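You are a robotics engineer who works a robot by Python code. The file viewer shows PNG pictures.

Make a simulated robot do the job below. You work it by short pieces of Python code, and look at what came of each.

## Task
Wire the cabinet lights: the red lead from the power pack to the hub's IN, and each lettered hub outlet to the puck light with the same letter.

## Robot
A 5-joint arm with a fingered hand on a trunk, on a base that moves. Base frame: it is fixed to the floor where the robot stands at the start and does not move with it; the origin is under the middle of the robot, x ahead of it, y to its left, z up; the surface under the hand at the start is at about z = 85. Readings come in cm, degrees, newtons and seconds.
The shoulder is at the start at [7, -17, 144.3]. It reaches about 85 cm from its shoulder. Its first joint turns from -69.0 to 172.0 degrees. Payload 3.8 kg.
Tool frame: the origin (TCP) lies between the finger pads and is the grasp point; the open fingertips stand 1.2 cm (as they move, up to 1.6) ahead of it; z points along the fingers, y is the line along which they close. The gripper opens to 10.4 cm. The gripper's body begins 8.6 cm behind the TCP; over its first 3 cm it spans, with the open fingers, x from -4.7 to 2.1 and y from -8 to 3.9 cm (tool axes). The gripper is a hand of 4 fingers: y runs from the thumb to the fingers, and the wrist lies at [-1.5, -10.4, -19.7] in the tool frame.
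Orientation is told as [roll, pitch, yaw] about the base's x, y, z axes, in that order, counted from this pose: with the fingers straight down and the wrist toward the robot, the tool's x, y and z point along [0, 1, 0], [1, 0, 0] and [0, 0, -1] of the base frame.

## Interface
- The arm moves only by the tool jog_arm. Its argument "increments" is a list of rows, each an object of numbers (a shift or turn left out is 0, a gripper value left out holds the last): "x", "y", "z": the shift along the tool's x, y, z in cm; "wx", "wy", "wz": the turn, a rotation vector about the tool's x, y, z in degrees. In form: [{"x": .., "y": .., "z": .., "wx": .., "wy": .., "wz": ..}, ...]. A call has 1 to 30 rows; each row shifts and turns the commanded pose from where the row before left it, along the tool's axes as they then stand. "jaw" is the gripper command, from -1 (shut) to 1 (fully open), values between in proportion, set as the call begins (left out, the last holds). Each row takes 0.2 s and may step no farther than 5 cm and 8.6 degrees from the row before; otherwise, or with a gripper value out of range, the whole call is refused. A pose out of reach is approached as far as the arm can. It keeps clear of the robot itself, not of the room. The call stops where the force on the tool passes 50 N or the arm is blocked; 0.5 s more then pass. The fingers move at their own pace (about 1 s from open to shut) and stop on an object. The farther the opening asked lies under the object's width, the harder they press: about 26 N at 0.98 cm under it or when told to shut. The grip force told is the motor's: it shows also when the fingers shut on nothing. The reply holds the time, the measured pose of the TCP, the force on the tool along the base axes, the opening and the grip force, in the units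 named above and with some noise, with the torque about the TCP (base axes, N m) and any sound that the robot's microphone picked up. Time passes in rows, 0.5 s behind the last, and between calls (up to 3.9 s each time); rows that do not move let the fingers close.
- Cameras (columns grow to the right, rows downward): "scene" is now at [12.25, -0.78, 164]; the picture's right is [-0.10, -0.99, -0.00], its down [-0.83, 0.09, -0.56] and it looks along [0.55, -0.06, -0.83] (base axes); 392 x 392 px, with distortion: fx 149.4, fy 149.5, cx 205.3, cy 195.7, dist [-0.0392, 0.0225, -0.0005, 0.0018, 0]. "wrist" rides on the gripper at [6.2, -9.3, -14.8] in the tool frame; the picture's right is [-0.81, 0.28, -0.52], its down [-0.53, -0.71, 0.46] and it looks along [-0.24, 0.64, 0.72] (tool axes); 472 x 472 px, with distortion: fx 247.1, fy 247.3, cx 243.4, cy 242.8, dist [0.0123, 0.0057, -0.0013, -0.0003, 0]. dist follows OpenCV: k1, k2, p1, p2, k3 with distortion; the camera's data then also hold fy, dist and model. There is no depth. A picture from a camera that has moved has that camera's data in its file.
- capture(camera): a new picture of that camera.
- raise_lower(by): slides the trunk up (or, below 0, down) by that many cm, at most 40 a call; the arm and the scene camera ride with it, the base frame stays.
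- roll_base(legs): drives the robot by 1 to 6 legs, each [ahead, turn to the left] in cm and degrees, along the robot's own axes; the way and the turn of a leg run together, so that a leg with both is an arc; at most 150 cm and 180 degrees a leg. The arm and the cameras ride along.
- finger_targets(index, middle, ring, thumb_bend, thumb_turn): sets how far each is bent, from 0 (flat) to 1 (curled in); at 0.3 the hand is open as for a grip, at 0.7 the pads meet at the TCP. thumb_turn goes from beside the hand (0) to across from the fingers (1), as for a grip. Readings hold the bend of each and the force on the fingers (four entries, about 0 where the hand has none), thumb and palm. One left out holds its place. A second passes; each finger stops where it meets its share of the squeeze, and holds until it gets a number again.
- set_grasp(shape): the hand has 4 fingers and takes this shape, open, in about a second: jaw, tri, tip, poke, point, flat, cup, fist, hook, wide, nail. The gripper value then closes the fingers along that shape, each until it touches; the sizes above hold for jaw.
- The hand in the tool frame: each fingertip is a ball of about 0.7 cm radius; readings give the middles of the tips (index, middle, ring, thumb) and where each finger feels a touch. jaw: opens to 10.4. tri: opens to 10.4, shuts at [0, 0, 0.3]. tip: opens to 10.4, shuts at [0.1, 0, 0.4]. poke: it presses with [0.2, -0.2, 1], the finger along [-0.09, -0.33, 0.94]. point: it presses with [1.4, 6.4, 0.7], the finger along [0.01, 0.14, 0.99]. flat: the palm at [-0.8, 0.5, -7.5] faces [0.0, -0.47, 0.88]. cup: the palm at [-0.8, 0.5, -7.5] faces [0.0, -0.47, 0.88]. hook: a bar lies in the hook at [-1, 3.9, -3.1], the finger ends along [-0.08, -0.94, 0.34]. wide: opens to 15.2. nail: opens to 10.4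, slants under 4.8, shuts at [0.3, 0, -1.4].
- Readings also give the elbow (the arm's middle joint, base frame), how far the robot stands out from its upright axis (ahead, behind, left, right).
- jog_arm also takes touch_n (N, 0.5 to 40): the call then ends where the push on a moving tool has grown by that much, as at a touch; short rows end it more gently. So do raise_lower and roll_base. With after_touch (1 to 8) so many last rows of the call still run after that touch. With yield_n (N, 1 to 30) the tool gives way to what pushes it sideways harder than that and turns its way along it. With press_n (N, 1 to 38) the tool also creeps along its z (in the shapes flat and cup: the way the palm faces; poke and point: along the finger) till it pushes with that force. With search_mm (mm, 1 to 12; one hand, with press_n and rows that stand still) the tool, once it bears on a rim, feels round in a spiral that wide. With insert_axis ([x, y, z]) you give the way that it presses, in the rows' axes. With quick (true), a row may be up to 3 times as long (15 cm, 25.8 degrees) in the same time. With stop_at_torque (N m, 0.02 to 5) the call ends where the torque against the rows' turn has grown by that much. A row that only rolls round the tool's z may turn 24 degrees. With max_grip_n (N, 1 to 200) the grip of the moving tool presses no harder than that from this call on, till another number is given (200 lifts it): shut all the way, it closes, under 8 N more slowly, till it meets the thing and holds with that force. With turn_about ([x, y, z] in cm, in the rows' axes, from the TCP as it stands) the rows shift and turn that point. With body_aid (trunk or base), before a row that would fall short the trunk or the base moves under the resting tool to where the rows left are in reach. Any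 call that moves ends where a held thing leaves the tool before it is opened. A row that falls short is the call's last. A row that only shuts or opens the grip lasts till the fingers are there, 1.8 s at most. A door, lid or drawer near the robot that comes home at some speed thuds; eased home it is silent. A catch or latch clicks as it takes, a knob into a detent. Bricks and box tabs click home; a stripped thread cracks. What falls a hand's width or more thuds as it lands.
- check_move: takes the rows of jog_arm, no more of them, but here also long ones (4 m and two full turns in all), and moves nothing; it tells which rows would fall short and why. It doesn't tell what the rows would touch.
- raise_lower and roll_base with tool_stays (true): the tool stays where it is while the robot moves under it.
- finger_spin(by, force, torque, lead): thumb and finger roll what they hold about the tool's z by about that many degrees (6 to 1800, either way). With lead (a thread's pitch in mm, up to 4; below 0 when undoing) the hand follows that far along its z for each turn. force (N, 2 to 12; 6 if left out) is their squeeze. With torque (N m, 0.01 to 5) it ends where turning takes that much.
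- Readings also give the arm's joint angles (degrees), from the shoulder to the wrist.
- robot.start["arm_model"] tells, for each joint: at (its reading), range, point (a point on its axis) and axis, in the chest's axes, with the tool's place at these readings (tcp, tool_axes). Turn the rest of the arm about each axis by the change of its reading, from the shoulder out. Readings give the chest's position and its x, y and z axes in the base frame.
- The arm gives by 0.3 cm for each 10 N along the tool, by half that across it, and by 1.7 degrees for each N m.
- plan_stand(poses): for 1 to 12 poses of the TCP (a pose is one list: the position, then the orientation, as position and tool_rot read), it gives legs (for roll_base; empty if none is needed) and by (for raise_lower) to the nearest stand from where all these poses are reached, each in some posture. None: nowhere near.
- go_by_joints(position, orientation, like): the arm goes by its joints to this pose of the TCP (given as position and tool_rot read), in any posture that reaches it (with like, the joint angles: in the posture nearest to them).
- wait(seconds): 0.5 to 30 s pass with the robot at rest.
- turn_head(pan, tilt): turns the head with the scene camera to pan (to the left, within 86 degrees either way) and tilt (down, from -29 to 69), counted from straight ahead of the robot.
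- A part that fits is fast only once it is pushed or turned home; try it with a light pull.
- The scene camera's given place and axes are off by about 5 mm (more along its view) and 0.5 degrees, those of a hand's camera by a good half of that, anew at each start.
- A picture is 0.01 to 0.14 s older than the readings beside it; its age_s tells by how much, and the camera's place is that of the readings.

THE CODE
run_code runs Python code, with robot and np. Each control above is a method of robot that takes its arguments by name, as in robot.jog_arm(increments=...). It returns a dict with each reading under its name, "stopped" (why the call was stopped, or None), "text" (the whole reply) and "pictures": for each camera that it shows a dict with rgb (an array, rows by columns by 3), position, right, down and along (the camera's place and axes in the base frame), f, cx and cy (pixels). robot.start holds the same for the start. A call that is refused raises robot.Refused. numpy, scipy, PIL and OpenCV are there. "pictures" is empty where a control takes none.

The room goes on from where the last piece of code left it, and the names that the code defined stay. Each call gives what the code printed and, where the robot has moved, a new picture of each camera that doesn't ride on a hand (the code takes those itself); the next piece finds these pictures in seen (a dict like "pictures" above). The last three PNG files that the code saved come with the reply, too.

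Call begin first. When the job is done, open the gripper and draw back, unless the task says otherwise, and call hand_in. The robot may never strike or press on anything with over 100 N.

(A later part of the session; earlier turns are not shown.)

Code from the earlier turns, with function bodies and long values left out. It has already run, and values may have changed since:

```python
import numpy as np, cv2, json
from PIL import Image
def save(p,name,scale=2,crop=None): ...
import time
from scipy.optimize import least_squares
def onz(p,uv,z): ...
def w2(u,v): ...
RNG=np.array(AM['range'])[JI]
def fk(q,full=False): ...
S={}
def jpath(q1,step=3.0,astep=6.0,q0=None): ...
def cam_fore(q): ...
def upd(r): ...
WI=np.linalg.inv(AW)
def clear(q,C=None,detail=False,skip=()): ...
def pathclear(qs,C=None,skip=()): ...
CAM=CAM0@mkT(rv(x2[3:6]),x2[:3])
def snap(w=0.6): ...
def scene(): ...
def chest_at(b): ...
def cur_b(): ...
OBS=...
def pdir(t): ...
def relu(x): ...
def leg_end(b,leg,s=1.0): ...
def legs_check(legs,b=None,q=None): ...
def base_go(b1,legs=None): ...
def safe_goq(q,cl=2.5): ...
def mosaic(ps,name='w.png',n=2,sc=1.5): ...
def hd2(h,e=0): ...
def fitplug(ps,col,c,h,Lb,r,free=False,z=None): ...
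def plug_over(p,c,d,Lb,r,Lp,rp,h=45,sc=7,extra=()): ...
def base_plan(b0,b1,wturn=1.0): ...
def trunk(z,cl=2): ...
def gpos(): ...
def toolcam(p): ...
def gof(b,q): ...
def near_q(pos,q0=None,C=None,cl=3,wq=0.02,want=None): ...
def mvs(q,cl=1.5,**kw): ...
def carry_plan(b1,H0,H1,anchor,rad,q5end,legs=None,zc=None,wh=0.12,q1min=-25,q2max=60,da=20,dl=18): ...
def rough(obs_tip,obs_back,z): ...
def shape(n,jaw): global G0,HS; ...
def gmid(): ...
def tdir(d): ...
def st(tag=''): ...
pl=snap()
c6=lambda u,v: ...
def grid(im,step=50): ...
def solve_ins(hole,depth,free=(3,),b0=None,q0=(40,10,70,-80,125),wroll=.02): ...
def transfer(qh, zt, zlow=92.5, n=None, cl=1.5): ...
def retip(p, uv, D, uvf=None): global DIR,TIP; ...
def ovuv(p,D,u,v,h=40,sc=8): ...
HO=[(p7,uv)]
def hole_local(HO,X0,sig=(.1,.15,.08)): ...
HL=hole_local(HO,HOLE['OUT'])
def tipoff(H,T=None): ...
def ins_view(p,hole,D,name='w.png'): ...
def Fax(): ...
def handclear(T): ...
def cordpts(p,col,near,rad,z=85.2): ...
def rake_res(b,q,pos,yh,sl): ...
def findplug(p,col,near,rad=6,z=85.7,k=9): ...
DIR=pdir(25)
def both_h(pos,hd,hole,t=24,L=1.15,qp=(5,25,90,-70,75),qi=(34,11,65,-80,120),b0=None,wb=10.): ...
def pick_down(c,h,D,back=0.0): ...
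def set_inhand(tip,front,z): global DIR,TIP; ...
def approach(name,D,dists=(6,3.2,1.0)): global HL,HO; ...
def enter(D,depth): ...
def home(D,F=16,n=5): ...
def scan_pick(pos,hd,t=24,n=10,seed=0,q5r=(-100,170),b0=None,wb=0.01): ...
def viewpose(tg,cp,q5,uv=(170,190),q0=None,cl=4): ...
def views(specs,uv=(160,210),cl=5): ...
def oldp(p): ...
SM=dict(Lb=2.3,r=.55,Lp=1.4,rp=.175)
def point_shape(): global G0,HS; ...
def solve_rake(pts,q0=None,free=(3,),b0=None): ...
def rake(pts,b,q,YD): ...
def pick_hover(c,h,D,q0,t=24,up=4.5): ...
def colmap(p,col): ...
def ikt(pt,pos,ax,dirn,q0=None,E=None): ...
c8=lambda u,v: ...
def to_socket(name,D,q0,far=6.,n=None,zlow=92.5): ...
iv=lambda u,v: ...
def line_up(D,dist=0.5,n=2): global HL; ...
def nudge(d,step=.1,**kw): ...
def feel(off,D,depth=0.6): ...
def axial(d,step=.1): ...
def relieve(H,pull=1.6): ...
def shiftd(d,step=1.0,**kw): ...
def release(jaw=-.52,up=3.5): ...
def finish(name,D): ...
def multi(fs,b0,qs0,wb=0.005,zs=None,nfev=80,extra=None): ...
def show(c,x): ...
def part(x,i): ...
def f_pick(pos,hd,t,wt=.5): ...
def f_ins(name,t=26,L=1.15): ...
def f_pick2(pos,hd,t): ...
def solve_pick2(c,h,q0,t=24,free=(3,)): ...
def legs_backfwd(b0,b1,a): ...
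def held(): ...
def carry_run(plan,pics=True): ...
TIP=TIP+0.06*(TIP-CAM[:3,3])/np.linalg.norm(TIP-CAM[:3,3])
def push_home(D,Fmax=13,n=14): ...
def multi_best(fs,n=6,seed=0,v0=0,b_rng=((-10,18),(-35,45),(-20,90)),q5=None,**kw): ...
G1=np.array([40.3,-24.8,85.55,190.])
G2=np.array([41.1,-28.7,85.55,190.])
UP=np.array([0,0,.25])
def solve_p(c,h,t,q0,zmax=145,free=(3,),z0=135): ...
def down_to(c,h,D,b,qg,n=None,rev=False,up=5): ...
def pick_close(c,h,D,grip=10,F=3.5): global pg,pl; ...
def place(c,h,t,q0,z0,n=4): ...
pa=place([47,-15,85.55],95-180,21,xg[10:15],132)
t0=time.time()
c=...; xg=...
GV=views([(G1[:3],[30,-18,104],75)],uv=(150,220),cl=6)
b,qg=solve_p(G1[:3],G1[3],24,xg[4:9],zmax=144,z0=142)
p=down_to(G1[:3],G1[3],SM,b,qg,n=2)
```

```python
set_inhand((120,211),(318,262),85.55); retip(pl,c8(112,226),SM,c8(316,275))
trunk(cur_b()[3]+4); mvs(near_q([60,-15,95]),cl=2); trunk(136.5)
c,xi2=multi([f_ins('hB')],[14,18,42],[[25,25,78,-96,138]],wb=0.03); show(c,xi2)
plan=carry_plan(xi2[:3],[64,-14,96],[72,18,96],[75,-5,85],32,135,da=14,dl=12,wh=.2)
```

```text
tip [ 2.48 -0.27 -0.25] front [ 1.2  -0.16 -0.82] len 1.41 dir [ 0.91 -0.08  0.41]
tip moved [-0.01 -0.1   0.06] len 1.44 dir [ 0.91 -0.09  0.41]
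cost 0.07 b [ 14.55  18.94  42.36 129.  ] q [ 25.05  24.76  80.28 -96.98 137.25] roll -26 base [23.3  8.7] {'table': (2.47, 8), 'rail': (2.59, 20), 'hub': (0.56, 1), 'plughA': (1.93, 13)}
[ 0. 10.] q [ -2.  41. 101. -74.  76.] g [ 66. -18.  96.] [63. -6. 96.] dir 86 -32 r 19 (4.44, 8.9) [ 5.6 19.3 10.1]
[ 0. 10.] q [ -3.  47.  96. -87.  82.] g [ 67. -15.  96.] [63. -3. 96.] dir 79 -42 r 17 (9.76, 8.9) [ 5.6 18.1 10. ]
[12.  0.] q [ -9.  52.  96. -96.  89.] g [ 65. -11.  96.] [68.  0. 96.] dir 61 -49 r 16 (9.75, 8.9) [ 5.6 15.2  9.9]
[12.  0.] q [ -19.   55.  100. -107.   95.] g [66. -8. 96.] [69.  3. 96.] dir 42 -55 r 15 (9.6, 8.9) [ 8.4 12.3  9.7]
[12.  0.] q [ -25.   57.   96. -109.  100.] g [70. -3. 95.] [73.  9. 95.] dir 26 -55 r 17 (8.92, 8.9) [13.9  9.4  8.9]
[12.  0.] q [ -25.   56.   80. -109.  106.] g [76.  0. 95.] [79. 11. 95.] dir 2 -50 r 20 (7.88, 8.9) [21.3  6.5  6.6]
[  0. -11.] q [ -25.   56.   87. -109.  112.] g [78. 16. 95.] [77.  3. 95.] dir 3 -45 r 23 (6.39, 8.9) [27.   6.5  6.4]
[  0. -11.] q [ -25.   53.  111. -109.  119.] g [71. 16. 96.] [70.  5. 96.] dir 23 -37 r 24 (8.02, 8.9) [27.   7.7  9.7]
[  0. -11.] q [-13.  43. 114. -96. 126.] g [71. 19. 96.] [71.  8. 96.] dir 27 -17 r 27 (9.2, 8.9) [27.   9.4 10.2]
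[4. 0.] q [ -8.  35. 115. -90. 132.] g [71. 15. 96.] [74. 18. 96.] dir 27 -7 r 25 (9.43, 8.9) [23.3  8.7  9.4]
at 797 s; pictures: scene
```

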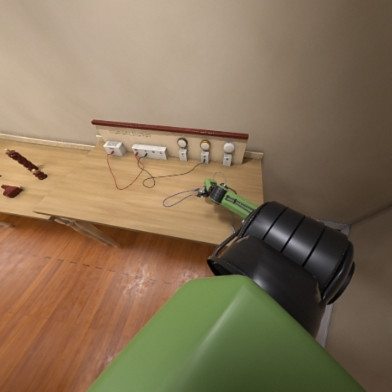

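```python
def carry_plan(b1,H0,H1,anchor,rad,q5end,legs=None,wh=0.2,q1min=-25,q2max=60,da=14,dl=12,wlev=5):
    b=cur_b(); legs=legs or base_plan(b,b1); steps=[]
    for L,a in legs:
        n=int(np.ceil(max(abs(L)/dl,abs(a)/da)))
        if abs(L)>0.2 or abs(a)>0.2: steps+=[[L/n,a/n]]*n
    q=S['q'].copy(); q50=q[4]; plan=[]; anchor=np.array(anchor,float); pd=pdir(25)
    for i,stp in enumerate(steps):
        s=(i+.5)/len(steps); H=np.array(H0)*(1-s)+np.array(H1)*s; be=leg_end(b,stp); qp=q.copy(); nom=np.array([20,15,85,-80,q50+(q5end-q50)*s])
        def res(x):
            out=[0.02*(x-qp),(x-nom)*[.01,.02,.03,.03,.04],[wlev*((WI@chest_at(b)@fk(x))[:3,:3]@pd)[2]]]
            for bb in (b,be):
                g=gof(bb,x); out+=[(g-H)*[wh,wh,.6],[3*relu(np.linalg.norm(g-anchor)-rad),3*relu(6-clear(x,chest_at(bb)))]]
            out.append([2*relu(7.8-cam_fore(x))]); return np.concatenate(out)
        lo=RNG[:,0]+[4,2,18,6,4]; hi=RNG[:,1]-4; lo[0]=q1min; hi[1]=q2max
        q=min((least_squares(res,np.clip(x0,lo+.1,hi-.1),bounds=(lo,hi)) for x0 in (qp,nom)),key=lambda s:s.cost).x
        pc=pathclear(jpath(q,q0=qp),chest_at(b)); m,_=legs_check([stp],b,q); d=(WI@chest_at(be)@fk(q))[:3,:3]@pd
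        print(np.round(stp,0),'q',np.round(q),'g',np.round(gof(b,q)),np.round(gof(be,q)),'dir %.0f %.0f'%(np.degrees(np.arctan2(d[1],d[0])),np.degrees(np.arcsin(d[2]))),'r %.0f'%max(np.linalg.norm(gof(x,q)-anchor) for x in (b,be)),pc,np.round(m,1))
        plan.append((q.copy(),stp,be)); b=be
    return plan
plan=carry_plan(xi2[:3],[64,-14,96],[72,18,96],[75,-5,85],32,135)
carry_run(plan)
```

```text
[ 0. 10.] q [ -6.  43. 101. -67.  89.] g [ 66. -17.  96.] [63. -6. 96.] dir 86 -6 r 19 (4.44, 8.9) [ 5.6 19.3 10.1]
[ 0. 10.] q [ -9.  49.  98. -77. 105.] g [ 67. -14.  96.] [63. -2. 96.] dir 77 -9 r 16 (9.77, 8.9) [ 5.6 18.1 10. ]
[12.  0.] q [-14.  53.  98. -90. 119.] g [ 66. -10.  96.] [68.  1. 96.] dir 58 -10 r 15 (9.73, 8.9) [ 5.6 15.2  9.9]
[12.  0.] q [ -20.   54.  101. -106.  132.] g [67. -7. 96.] [70.  4. 96.] dir 39 -11 r 15 (9.57, 8.9) [ 8.4 12.3  9.7]
[12.  0.] q [ -25.   55.   95. -109.  138.] g [71. -2. 95.] [74.  9. 95.] dir 29 -10 r 18 (8.85, 8.9) [13.9  9.4  8.8]
[12.  0.] q [ -25.   55.   79. -109.  141.] g [77.  0. 95.] [80. 12. 95.] dir 15 -9 r 20 (7.78, 8.9) [21.3  6.5  6.5]
[  0. -11.] q [ -25.   55.   87. -109.  142.] g [79. 16. 95.] [78.  3. 95.] dir 10 -8 r 24 (6.23, 8.9) [27.   6.5  6.4]
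[  0. -11.] q [ -25.   52.  111. -109.  141.] g [72. 16. 96.] [70.  5. 96.] dir 18 -6 r 24 (8.09, 8.9) [27.   7.7  9.8]
[  0. -11.] q [-13.  43. 114. -96. 129.] g [71. 19. 96.] [71.  8. 96.] dir 24 -0 r 27 (9.33, 8.9) [27.   9.4 10.1]
[4. 0.] q [ -4.  33. 112. -98. 128.] g [71. 15. 96.] [74. 18. 96.] dir 21 2 r 25 (9.8, 8.9) [23.3  8.7  9.9]
b [ -0.1 -29.3  65.  136.8] g [62.8 -6.  95.9] F [0.6, -0.6, -0.2] fing 3.5 0.62 None
b [ -0.1 -29.3  75.1 136.8] g [63.5 -2.5 96. ] F [0.3, 0.3, 1.1] fing 3.4 0.63 None
b [  2.9 -18.2  75.  137. ] g [68.8  0.5 96.2] F [-0.1, -0.2, 0.1] fing 3.3 0.62 None
b [  6.   -6.7  75.1 136.8] g [70.   3.5 96. ] F [0.5, -0.5, -0.3] fing 3.3 0.62 None
b [  9.1   4.9  75.1 136.8] g [74.4  8.6 95.4] F [0.4, 0.2, 0.9] fing 3.5 0.63 None
b [ 12.2  16.1  75.1 136.9] g [80.6 10.9 95.1] F [-0.1, 0.1, -0.5] fing 3.2 0.63 None
b [ 12.   16.   64.  136.7] g [77.8  2.3 95. ] F [-0.6, -0.7, -1.0] fing 3.3 0.63 None
b [ 11.9  15.9  53.  136.7] g [70.9  4.1 95.9] F [0.1, 0.7, -0.9] fing 3.3 0.62 None
b [ 12.1  15.7  42.  136.8] g [71.1  6.8 95.9] F [0.7, 0.3, -0.4] fing 3.2 0.62 None
b [ 14.8  18.4  42.  136.7] g [74.  16.8 95.9] F [-0.3, 0.5, 0.0] fing 3.3 0.57 None
at 828 s; pictures: scene, s.png
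```

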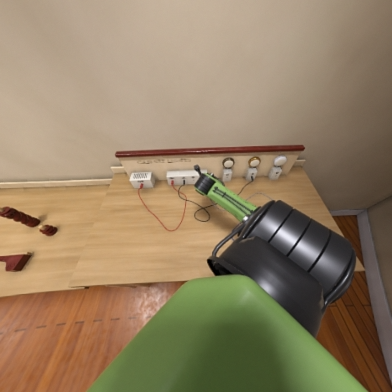

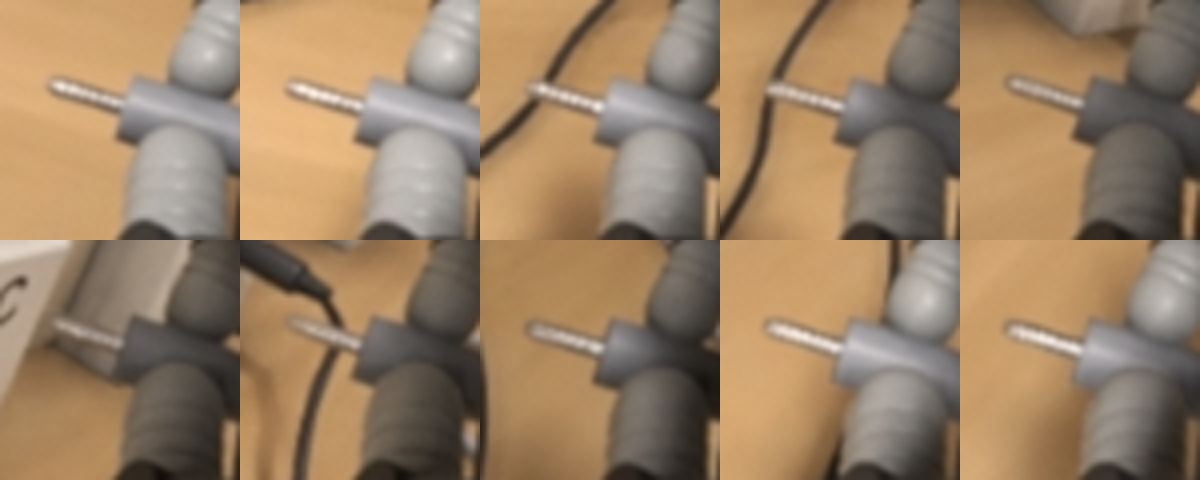

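```python
to_socket('hB',SM,xi2[4:9],n=2); p=approach('hB',SM,(5.5,3,1.1)); save(p,'s.png',1.5)
```

```text
cost 2.48 b [ 14.83  18.43  42.01 146.58] q [ 31.46  18.65  36.89 -60.94 141.91] roll -32 base [23.7  8.5] {'table': (2.44, 1), 'board': (2.23, 20), 'rail': (1.35, 20), 'hub': (0.33, 13), 'plughA': (2.54, 13)}
[75.9 21.  93.7] 3.3 0.57
[77.4 25.3 91.8] 3.4 0.61
fine err [ 0.09 -0.07 -0.05] ang 0.23 F [-1.5 -0.1  0. ] cz 146.57
5.5 [-0.95  1.71] [-5.33 -0.01 -0.03]
fine err [-0.15 -0.09  0.04] ang 0.15 F [-0.97  0.48  0.9 ] cz 146.57
3 [-0.2   1.81] [-3.18 -0.07  0.06]
fine err [0.11 0.04 0.02] ang 0.17 F [-0.29  0.67 -0.2 ] cz 146.57
1.1 [-1.7   3.11] [-0.99  0.06  0.06]
hole [85.9  25.32 88.98] [ 0.02  0.16 -0.01] [ 0.03  0.75 -1.2   0.57  1.34 -1.59  0.24  1.04 -0.14]
 t 838.3 open 0.61 ff [3.4, 0.1, 0.0, 0.0, 3.2, 0.0] touch [[0.29, 0.33, -1.17], None, None, [0.34, -0.69, -1.21]] tips [0.32, 0.93, -1.35] [0.26, -1.33, -1.59] F [ 0.09 -0.36 -0.19]
at 838 s; pictures: scene, w.png, s.png
```

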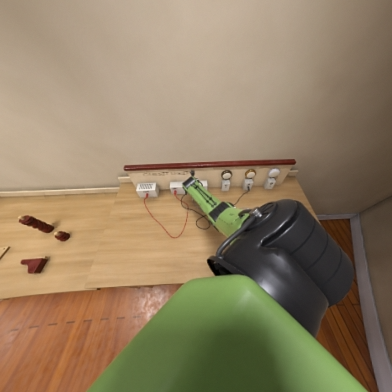

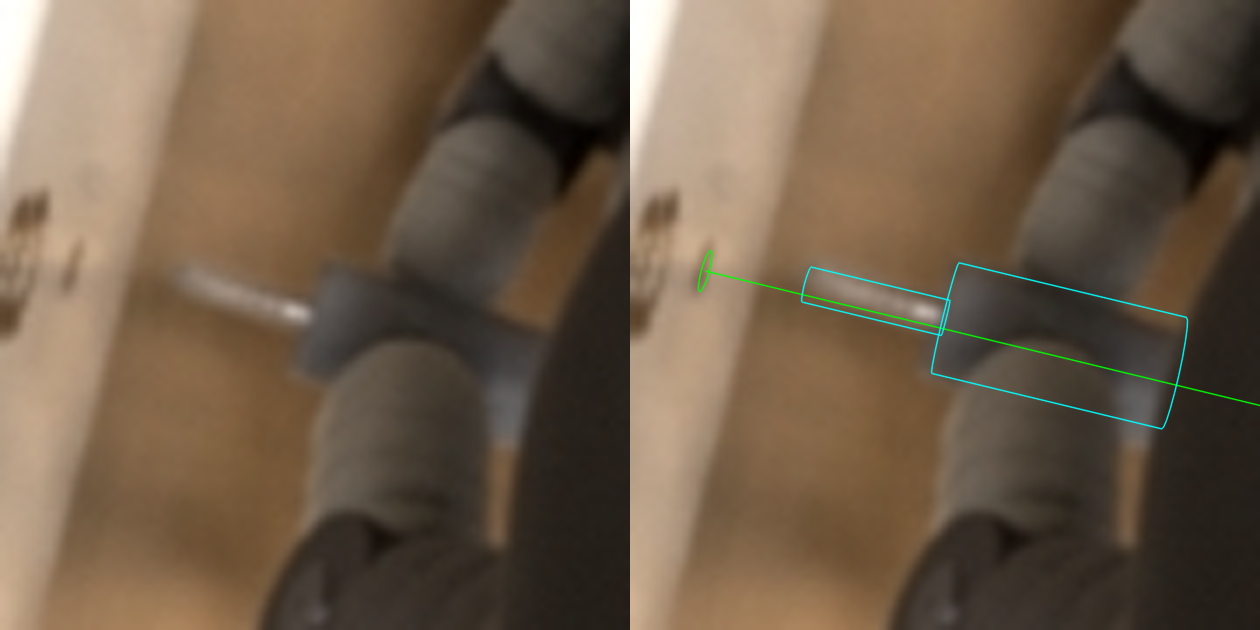

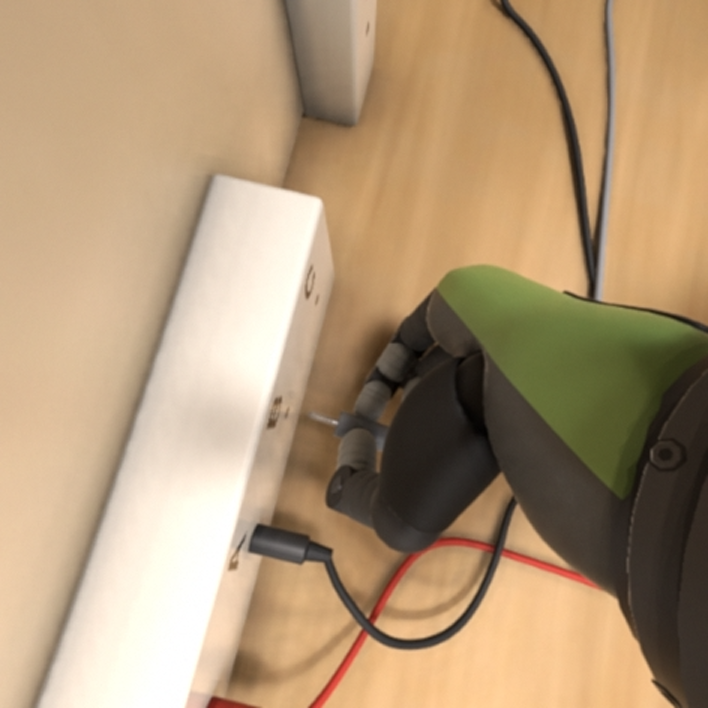

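```python
retip(p,iv(176,273),SM,iv(313,317)); RAY=(TIP-CAM[:3,3])/np.linalg.norm(TIP-CAM[:3,3])
F_=TIP-1.4*DIR; TIP=TIP-0.08*RAY; DIR=(TIP-F_+0.02*RAY)/np.linalg.norm(TIP-F_+0.02*RAY); print(TIP,DIR)
p,off=line_up(SM,dist=.55); Image.open('w.png').save('s.png'); p=feel(off,SM)
```

```text
tip moved [ 0.06  0.08 -0.04] len 1.41 dir [ 0.93 -0.03  0.37]
[ 2.55 -0.33 -0.3 ] [ 0.94 -0.05  0.34]
fine err [0.08 0.05 0.06] ang 0.03 F [-0.41  0.05 -0.2 ] cz 146.57
seen [5.51 2.53] tip-hole [-0.1  -0.03  0.1 ]
fine err [-0.09  0.07 -0.09] ang 0.04 F [ 0.51 -0.03  0.2 ] cz 146.57
seen [-1.4  -3.62] tip-hole [-0.8   0.24 -0.17]
  >> stopped in row 13: the force on the tool changed by as much as was asked; the commanded pose now lies on the row's line, as far along as the tool got
STOPPED stopped in row 13: the force on the tool changed by as much as was asked; the commanded pose now lies on the row's line, as far along as the tool got
 t 845.1 open 0.5 ff [6.1, 0.0, 0.0, 0.1, 6.9, 0.0] touch [[0.09, 0.4, -1.16], None, None, [0.57, -0.86, -1.04]] tips [0.41, 0.82, -1.37] [0.26, -1.31, -1.4] F [0.31 1.2  0.47]
advance [ 0.13 -0.03  0.13]
at 845 s; pictures: scene, s.png, w.png
```

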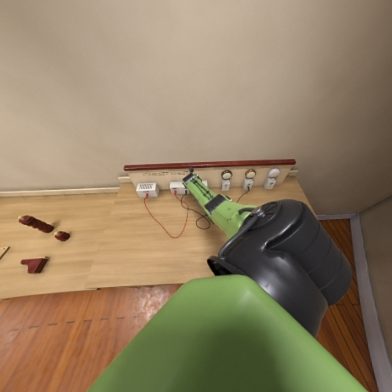

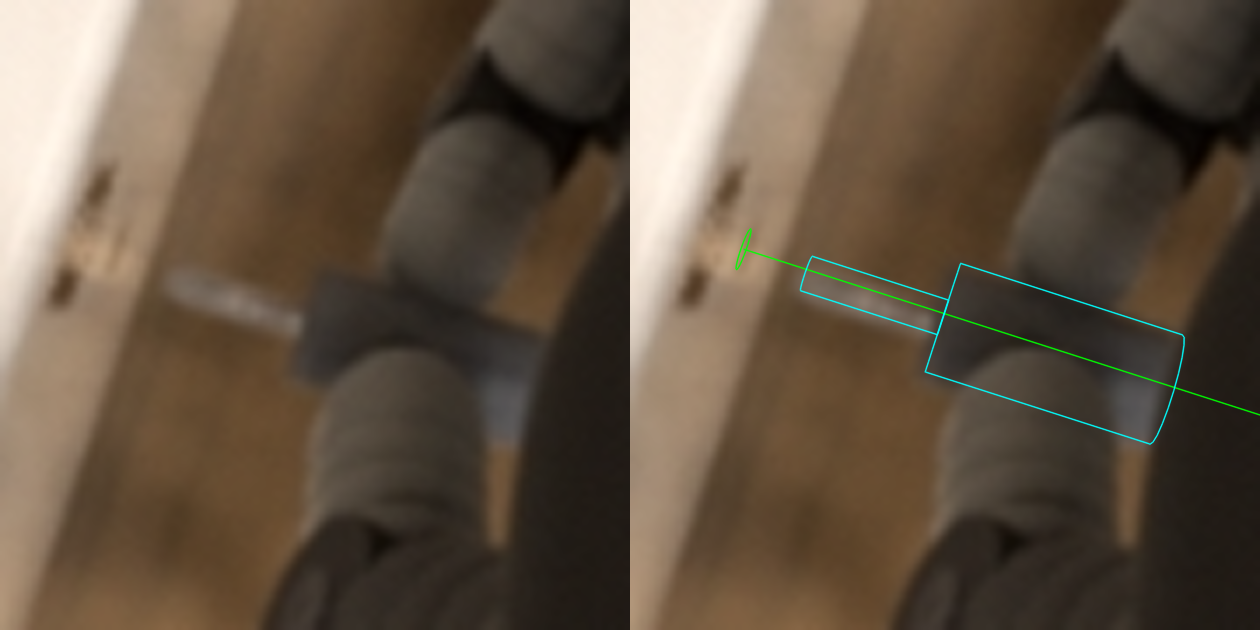

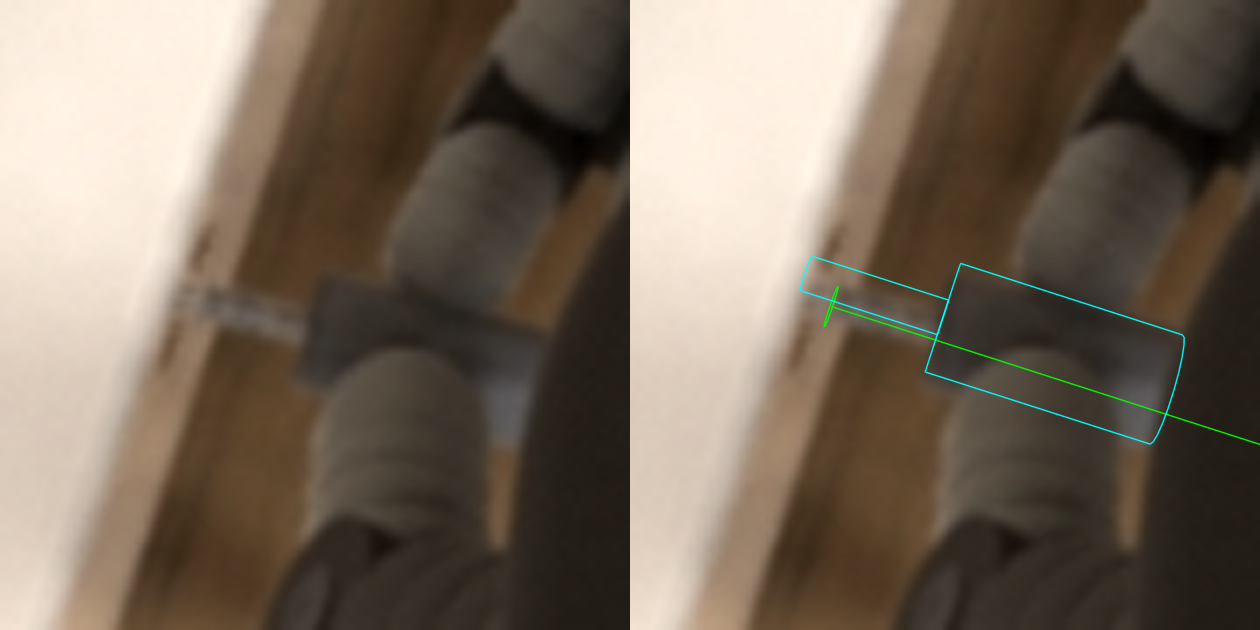

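```python
HO=HO[:3]; o=tipoff(HL); print(o,{k:v for k,v in clear(S['q'],detail=True).items() if v[0]<3})
r=nudge(np.array([0,-o[1]*.75,-o[2]*.75])); p=snap(); st(); print(tipoff(HL))
r=nudge(np.array([0.35,0,0]),touch_n=3); p=snap(); st(); print(tipoff(HL)); ins_view(p,HL,SM)
```

```text
[ 0.32 -0.23  0.16] {'table': (2.75, 1), 'board': (2.4, 20), 'rail': (1.51, 20), 'hub': (1.29, 12), 'plughA': (2.54, 13)}
fine err [-0.01 -0.05 -0.08] ang 0.12 F [-0.38 -0.15  0.1 ] cz 146.57
 t 846.8 open 0.46 ff [6.2, 0.0, 0.1, 0.1, 5.4, 0.1] touch [[0.24, 0.41, -1.09], None, None, [0.42, -0.83, -1.0]] tips [0.41, 0.82, -1.37] [0.26, -1.31, -1.4] F [-0.52 -0.12  0.6 ]
[ 0.27 -0.05 -0.06]
  >> stopped in row 4: the force on the tool changed by as much as was asked; the commanded pose now lies on the row's line, as far along as the tool got
STOPPED stopped in row 4: the force on the tool changed by as much as was asked; the commanded pose now lies on the row's line, as far along as the tool got
fine err [-0.13  0.02  0.09] ang 0.14 F [-0.95  1.79  1.6 ] cz 146.57
 t 849.0 open 0.47 ff [7.6, 0.0, 0.0, 0.1, 8.1, 0.0] touch [[0.23, 0.37, -1.02], None, None, [0.36, -0.8, -1.02]] tips [0.41, 0.82, -1.37] [0.26, -1.3, -1.47] F [-2.19  1.08  1.07]
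[ 0.56 -0.1   0.03]
at 849 s; pictures: scene, w.png
```

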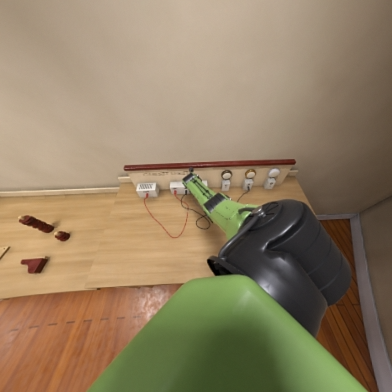

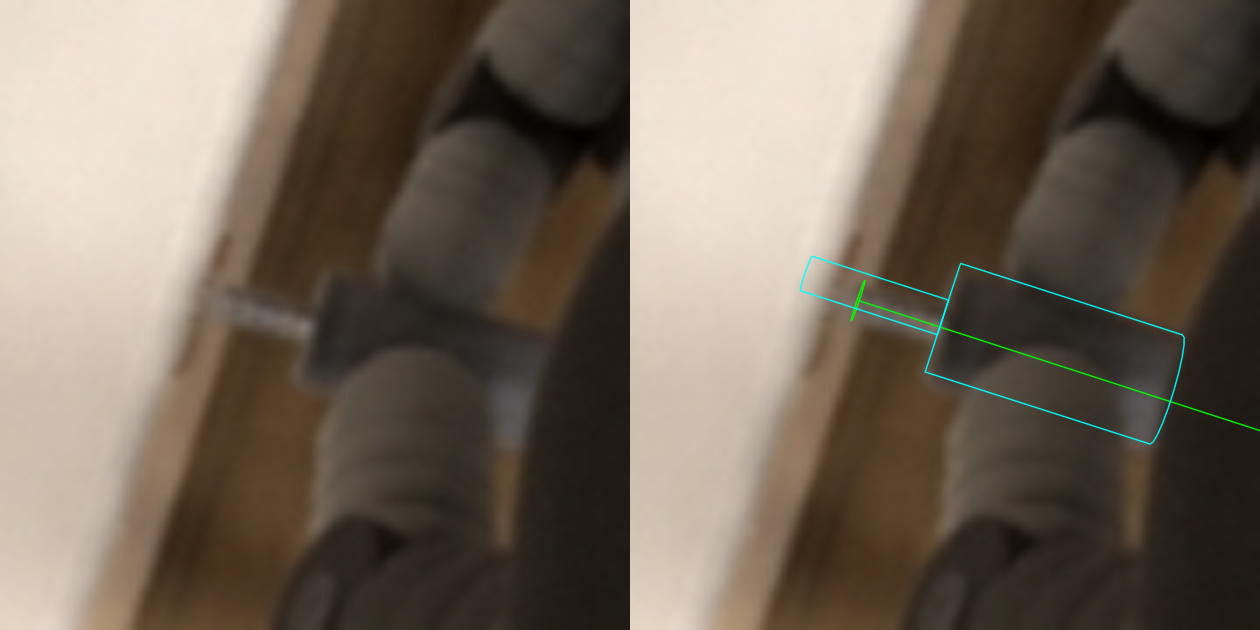

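```python
print(push_home(SM))
```

```text
tip [ 0.65 -0.08  0.09] F [-2.67  1.87  2.17] open 0.38 21.5 [[0.07, 0.38, -0.92], [0.38, -0.77, -0.84]]
tip [ 0.83 -0.03  0.14] F [-2.3   1.93  1.72] open 0.38 21.9 [[0.1, 0.36, -0.93], [0.41, -0.62, -0.88]]
tip [0.9  0.03 0.08] F [-5.56  1.79  1.56] open 0.38 23.5 [[0.14, 0.31, -0.92], [0.4, -0.79, -0.98]]
tip [0.96 0.01 0.11] F [-8.97  0.9   3.37] open 0.38 24.6 [[0.1, 0.39, -0.79], [0.42, -0.73, -0.94]]
tip [1.23 0.06 0.18] F [-9.01  0.72  2.15] open 0.38 24.7 [[0.14, 0.33, -1.03], [0.38, -0.6, -0.94]]
tip [1.2  0.02 0.12] F [-11.05   1.     2.42] open 0.38 24.2 [[0.02, 0.39, -1.04], [0.3, -0.7, -0.91]]
tip [1.22 0.04 0.15] F [-11.17   1.44   1.78] open 0.38 24.0 [[0.16, 0.38, -0.99], [0.3, -0.65, -0.91]]
  >> heard: snap
tip [ 1.44 -0.06  0.19] F [-8.13  0.98  1.85] open 0.38 24.8 [[0.18, 0.34, -1.03], [0.27, -0.75, -0.91]]
tip [1.52 0.04 0.17] F [-9.65  1.01  2.24] open 0.38 24.9 [[0.26, 0.39, -1.04], [0.28, -0.75, -0.82]]
tip [1.54 0.04 0.2 ] F [-11.5   -0.01   0.69] open 0.38 25.6 [[0.17, 0.39, -1.06], [0.24, -0.7, -0.98]]
tip [1.56 0.07 0.2 ] F [-13.79   0.27   2.72] open 0.41 25.8 [[0.19, 0.37, -1.05], [0.26, -0.71, -0.84]]
True
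at 860 s; pictures: scene, w.png
```

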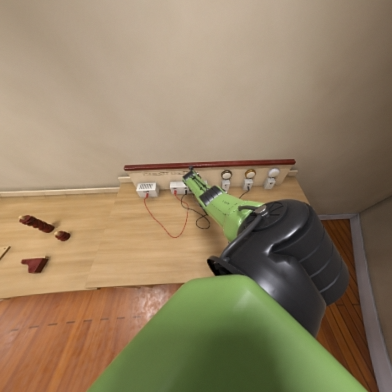

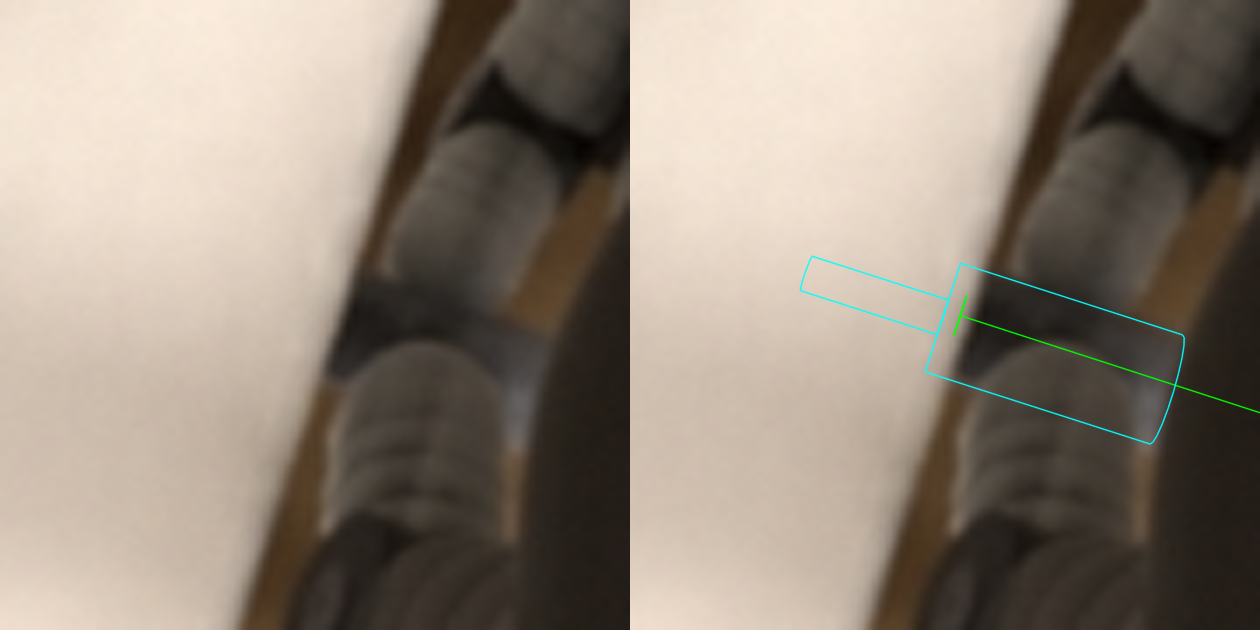

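```python
p=finish('hB',SM)
```

```text
F -14.1 [1.56 0.06 0.2 ] | F -8.1 [1.52 0.06 0.09] | F -4.0 [1.45 0.04 0.17] | F -2.3 [ 1.44 -0.05  0.15] | F -1.5 [ 1.47 -0.02  0.21] | F 0.5 [1.38 0.01 0.24] | F 0.5 [1.43 0.07 0.29] | F 1.1 [1.35 0.06 0.24] | F 0.1 [1.42 0.06 0.28]
open t 870.6 open 2.27 ff [0.0, 0.1, 0.1, 0.1, 0.0, 0.0] touch None tips [0.18, 1.92, -1.49] [0.25, -1.92, -1.48] F [ 0.1  -0.93  0.49]
fine err [-0.04  0.06  0.13] ang 0.18 F [-1.04  0.26  0.1 ] cz 146.65
away t 872.5 open 2.29 ff [0.0, 0.1, 0.0, 0.1, 0.0, 0.0] touch None tips [0.18, 1.92, -1.49] [0.25, -1.92, -1.48] F [-1.04  0.26  0.1 ]
fine err [-0.01  0.04  0.01] ang 0.11 F [-1.1  -0.85 -0.3 ] cz 146.65
at 875 s; pictures: scene, w.png
```

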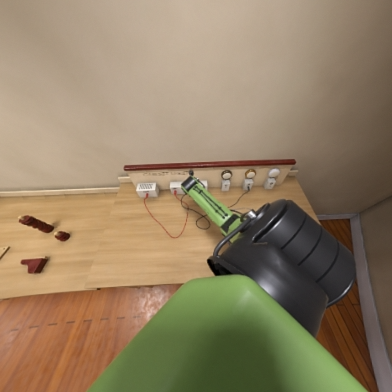

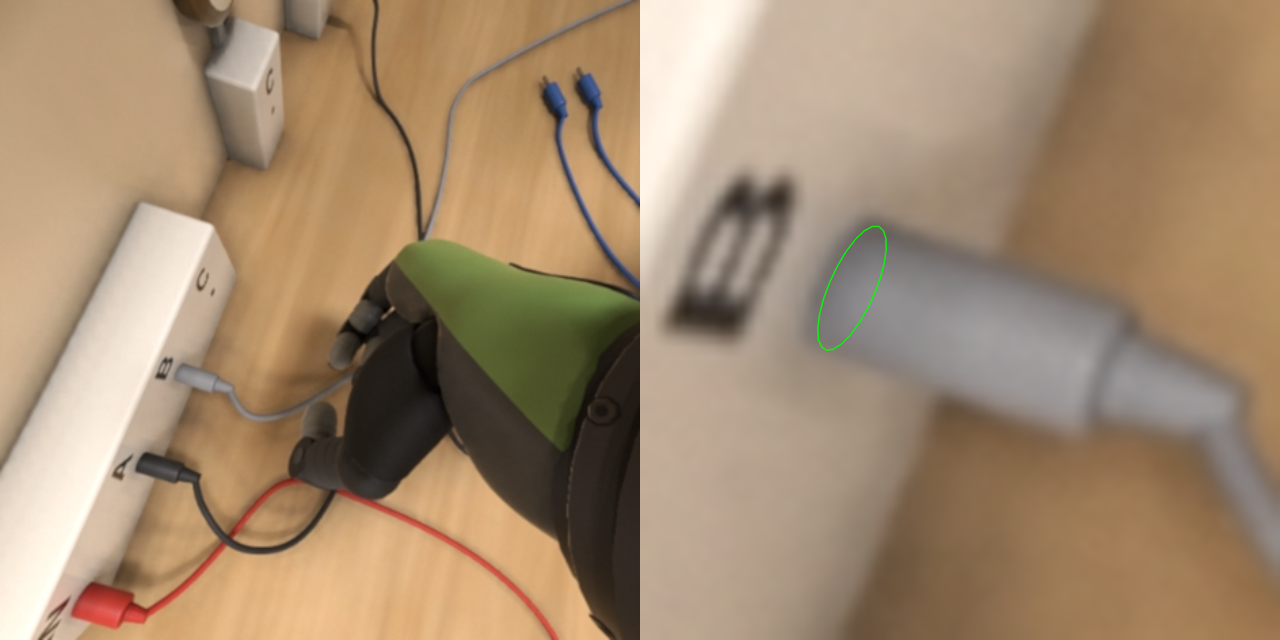

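```python
safe_goq(np.array([0,8,122,-92,110.])); upd(robot.turn_head(pan=-70,tilt=52))
ps6=scene()
GV=views([([52,-25,85.5],[50,0,110],130)],uv=(170,190),cl=9); p=GV[0]; save(p,'w.png',2)
```

```text
[ -16.23   21.3   112.02 -101.24  130.  ] [ 62.42  19.64 110.87] (8.67, 8.9)
at 880 s; pictures: scene, w.png
```

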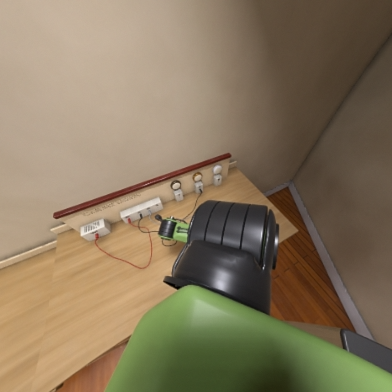

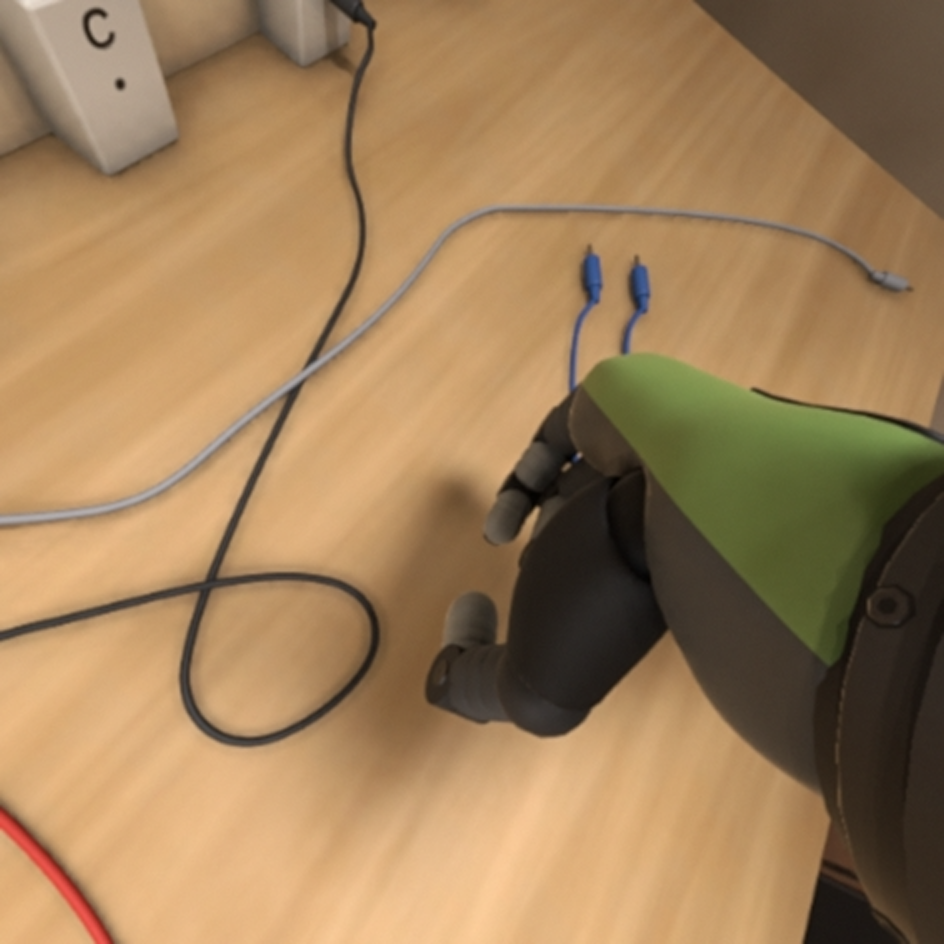

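```python
c,h=rough([(p,w2(912,289))],[(p,w2(895,284))],85.55); print(c,h); G2[:]=fitplug([p],'grey',c,205,2.3,.55)[:4]; print(G2)
BL=[fitplug([p],'blue',onz(p,w2(*a),85.55),-54,2.3,.55)[:4] for a in ((593,270),(641,281))]; print(BL)
t0=time.time()
for t,ph in ((-15,-45),(-20,-55),(0,-55)):
    c,x=multi([f_pick(G2[:3]+UP,G2[3]-180,t,wt=.3),f_pick([58,-33,85.8],ph+180,t,wt=.3)],[-5,-36,60],[[1,24,74,-107,115],[-10,40,70,-31,42]],zs=[140,140],wb=.02,extra=lambda x:[.3*relu(-36-x[1]),relu(x[3]-143),relu(x[9]-143)]); print(t,ph); show(c,x)
for ph in (-45,-55):
    c,x=multi([f_pick([58,-33,85.8],ph,24),f_ins('lB')],[14,10,20],[[5,35,80,-105,155],[25,40,50,-60,110]],zs=[133,133],wb=.01); show(c,x)
print(time.time()-t0)
```

```text
[ 41.4  -33.2   85.55] -147.5149053498403
[ 41.83 -33.08  85.55 203.77]
[array([ 63.65,  -9.9 ,  85.55, -55.87]), array([ 60.48, -12.18,  85.55, -56.42])]
-15 -45
cost 0.57 b [  0.08 -28.52  57.33 143.25] q [ -19.14   23.77   96.88 -109.13  120.27] roll -0 base [ 5.7 20.3] {'table': (0.79, 1)}
cost 0.57 b [  0.08 -28.52  57.33 143.2 ] q [-33.52  46.74  85.62 -25.03  42.75] roll 0 base [ 5.7 20.3] {'table': (0.79, 1)}
-20 -55
cost 0.65 b [ -8.47 -36.31  59.49 143.47] q [   2.35   24.64   72.85 -109.23  110.55] roll -0 base [12.  28.5] {'table': (0.76, 1)}
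cost 0.65 b [ -8.47 -36.31  59.49 143.19] q [ -9.69  39.46  70.76 -38.23  31.86] roll 0 base [12.  28.5] {'table': (0.76, 1)}
0 -55
cost 2.15 b [  0.16 -37.07  69.59 141.28] q [ -23.98   24.58  104.9  -109.03  140.15] roll -0 base [ 3.4 18.5] {'table': (0.84, 1)}
cost 2.15 b [  0.16 -37.07  69.59 143.53] q [-38.96  49.9   83.08 -21.8   74.1 ] roll 1 base [ 3.4 18.5] {'table': (0.81, 13)}
cost 0.20 b [ 16.94   9.36  13.63 133.28] q [  -8.58   37.39   95.58 -109.    155.1 ] roll -0 base [21.6 13.6] {'table': (0.6, 8)}
cost 0.20 b [ 16.94   9.36  13.63 137.72] q [ 28.86  27.55  51.15 -62.29 105.88] roll -16 base [21.6 13.6] {'board': (2.63, 20), 'rail': (1.83, 20), 'lB': (0.75, 1)}
cost 0.20 b [ 17.9    8.95  14.36 136.5 ] q [  -5.38   33.89   86.77 -109.    162.23] roll -0 base [20.8 12.4] {'table': (0.6, 8)}
cost 0.20 b [ 17.9    8.95  14.36 139.84] q [ 26.61  27.44  50.29 -59.72 107.6 ] roll -16 base [20.8 12.4] {'board': (2.63, 20), 'rail': (1.83, 20), 'lB': (0.75, 1)}
11.599042177200317
at 880 s; pictures: none, as the robot has not moved
```

```python
print(cur_b(), S['q'], gpos())
print(G2, BL)
```

```text
[ 15.01  18.64  42.01 146.52] [ -16.2   21.3  112.1 -101.4  130. ] [59.85 14.79 94.74]
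[ 41.83 -33.08  85.55 203.77] [array([ 63.65,  -9.9 ,  85.55, -55.87]), array([ 60.48, -12.18,  85.55, -56.42])]
at 880 s; pictures: none, as the robot has not moved
```

```python
ps=scene(); p=snap(); mosaic([cv2.resize(ps['rgb'],(784,784)),cv2.resize(p['rgb'],(784,784))],'w.png',2,1)
print(OBS)
```

```text
{'table': ([33.3, -47, 75], [97, 200, 85]), 'board': ([89.8, -36, 85], [97, 65, 106]), 'rail': ([89, -37, 104.8], [97, 66, 108.5]), 'hub': ([85.8, 16.5, 85], [90, 40.8, 93.1]), 'pack': ([84.5, 49.8, 85], [90, 62, 93.1]), 'lC': ([86.6, 2.3, 85], [90, 7.1, 93]), 'lA': ([86.6, -12.7, 85], [90, -7.9, 93]), 'lB': ([86.6, -27.7, 85], [90, -22.8, 93]), 'wall': ([95, -200, 0], [200, 200, 300]), 'nb': ([40, 93, 85], [97, 200, 125]), 'plugOUT': ([80.8, 55, 88.1], [84.6, 56.6, 89.7]), 'plugIN': ([82.3, 37, 88.2], [86, 38.5, 89.7]), 'plughA': ([np.float64(82.54441547968688), np.float64(30.07773735843119), 88.3], [np.float64(85.94441547968688), np.float64(31.277737358431192), 89.6]), 'pluglA': ([np.float64(83.33077834444198), np.float64(-10.861286939733592), 88.3], [np.float64(86.73077834444199), np.float64(-9.661286939733593), 89.6]), 'plughB': ([np.float64(82.4733677928761), np.float64(24.567439537810646), 88.3], [np.float64(85.87336779287611), np.float64(25.76743953781065), 89.6])}
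at 881 s; pictures: scene, w.png
```

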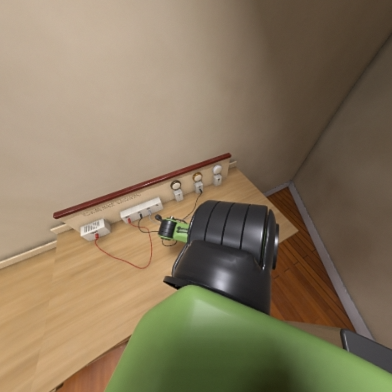

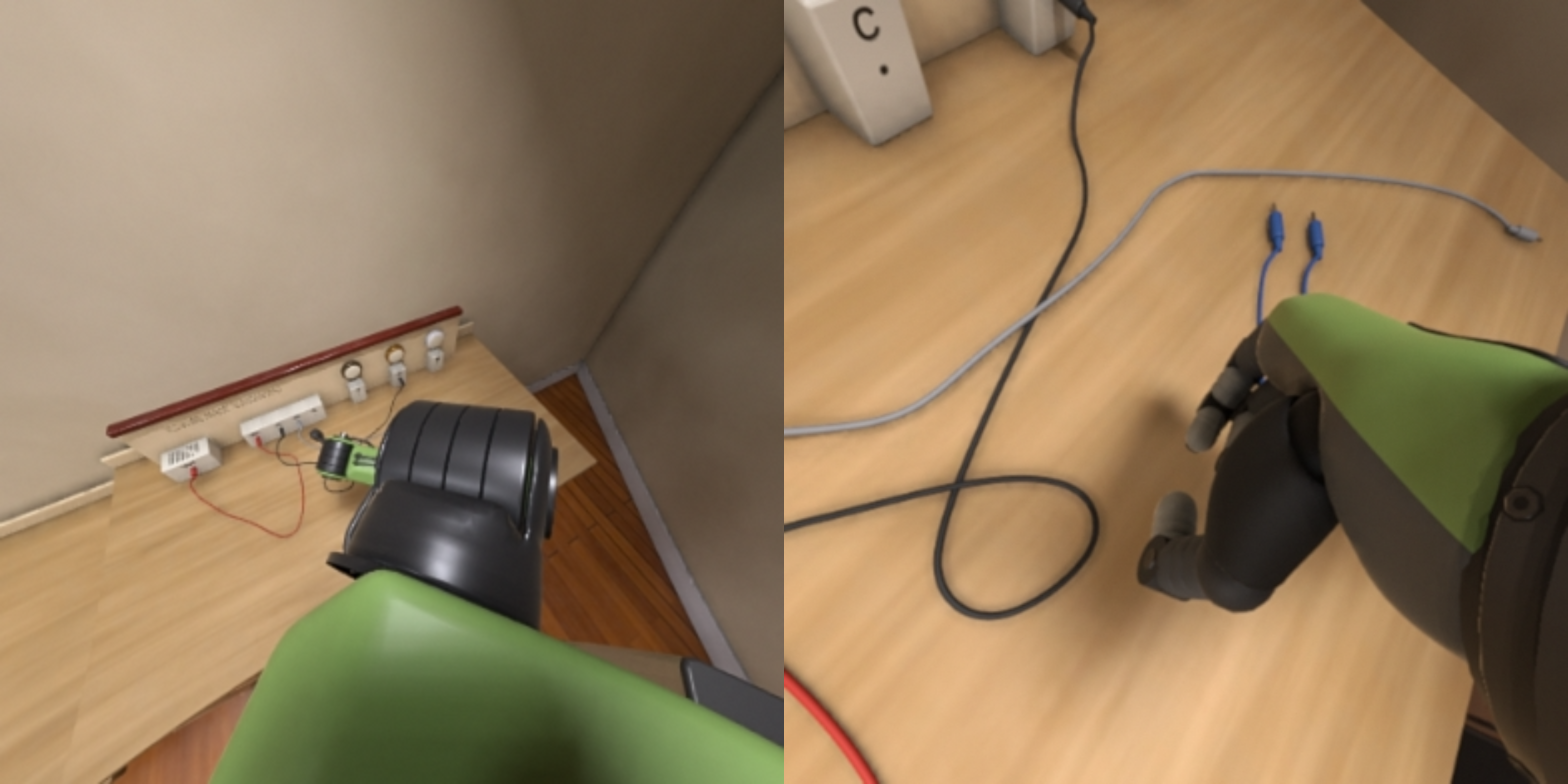

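```python
for uv in [(578,372),(640,490),(700,610),(730,680)]: print(onz(ps,w2(*uv),0))
trunk(145); q=np.array([8,15,118,-90,110.]); print(pathclear(jpath(q)), gof(cur_b(),q))
safe_goq(q)
legs=base_plan(cur_b(),[0.1,-28.5,57]); print(np.round(legs,1), legs_check(legs))
```

```text
[  98.56 -163.28    0.  ]
[  16.81 -124.87    0.  ]
[-31.29 -99.38   0.  ]
[-48.5  -86.65   0.  ]
(7.11, 8.9) [ 71.95  35.37 111.78]
[[ -8.    0. ]
 [  0.   35.8]
 [-42.6   0. ]
 [  0.  -20.8]
 [  0.    0. ]] (array([ 5.73,  8.29, 14.48]), array([  0.1 , -28.5 ,  57.  , 145.18]))
at 884 s; pictures: scene
```

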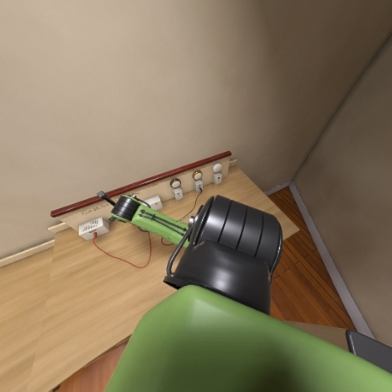

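```python
base_go(None,legs=legs)
c=G2[:3].copy(); h=G2[3]
b,qg=solve_p(c,h-180,-15,[-19,24,97,-109,120],zmax=145,z0=143)
b2,q2=solve_p(np.array([58,-33,85.55]),135,-15,[-33.5,47,86,-25,43],zmax=146,z0=143)
```

```text
legs [[-8.0, 0.0], [0.0, 35.8], [-42.6, 0.0], [0.0, -20.8]] clear [ 5.73  8.29 14.48]
b [  0.13 -28.41  56.88 145.25] None
cost 0.05 b [  0.13 -28.41  56.88 143.65] q [ -18.16   23.36   95.33 -109.08  118.95] roll -0 base [ 5.7 20.3] {'table': (0.78, 1)}
yaw,roll [-0.08 -0.28] t -15.305143717960522
cost 0.00 b [  0.13 -28.41  56.88 138.23] q [-42.5   58.54  95.97 -28.45  57.21] roll 0 base [ 5.7 20.3] {'table': (0.8, 1)}
yaw,roll [-0.  0.] t -15.00479372985822
at 890 s; pictures: scene
```

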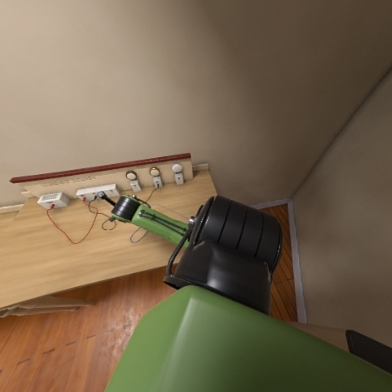

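```python
trunk(148)
bb=cur_b()
qh=near_q(c+[0,0,9],qg,chest_at(bb),cl=3); print(qh,gof(bb,qh),pathclear(jpath(qh)))
safe_goq(qh); p1=snap()
c1=findplug(p1,'grey',c,5); print(c1)
mosaic([cv2.resize(p1['rgb'],(630,630)),plug_over(p1,c,hd2(h),2.3,.55,1.4,.175)],'w.png',2,1)
```

```text
[ -24.18   27.05  109.39 -112.    118.09] [ 41.84 -33.08  94.53] (8.77, 8.9)
[ 41.76 -32.71  85.7 ]
at 894 s; pictures: scene, w.png
```

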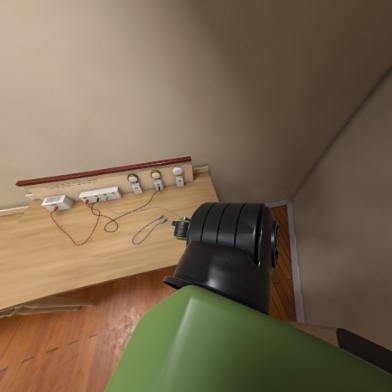

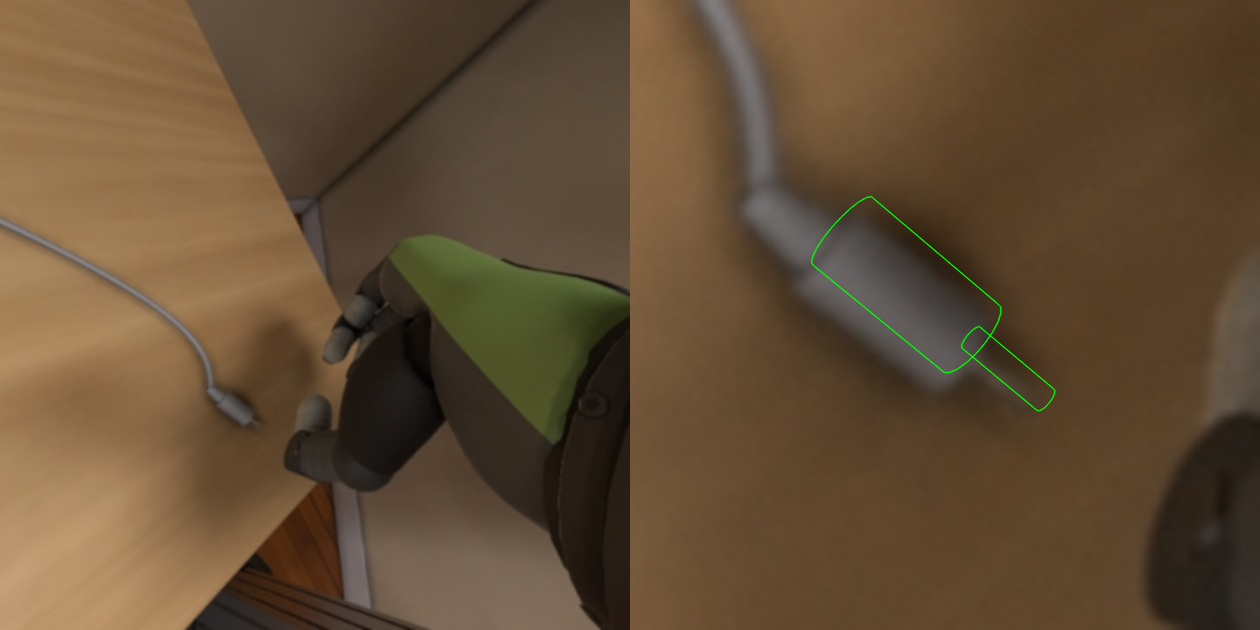

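```python
x=fitplug([p1],'grey',[41.75,-32.8,85.55],h,2.3,.55); print(x)
c=x[:3].copy(); h=x[3]
b,qg=solve_p(c,h-180,-15,qg,zmax=145,z0=143)
p=down_to(c,h,SM,b,qg,n=1,rev=True,up=4.5)
print(fitplug([p],'grey',c,h,2.3,.55))
```

```text
[ 41.61 -32.84  85.55 206.83   2.3    0.73]
cost 0.90 b [  0.07 -28.39  56.92 142.98] q [ -19.15   23.76   97.8  -109.35  116.64] roll -1 base [ 5.8 20.4] {'table': (0.73, 1)}
yaw,roll [-0.34 -1.22] t -15.745549466388649
[ 41.6 -32.9  90.4] 0.0 2.29
over [ 0.1  -0.15  1.95]
fine err [-0.01  0.09  0.02] ang 0.66 F [-0.81 -0.01 -0.1 ] cz 144.72
over [-0.1  -0.15  0.89] yaw -0.1 t -18.7 roll -0.8
[ 41.56 -32.86  85.55 203.43   2.3    0.84]
at 900 s; pictures: scene, w.png
```

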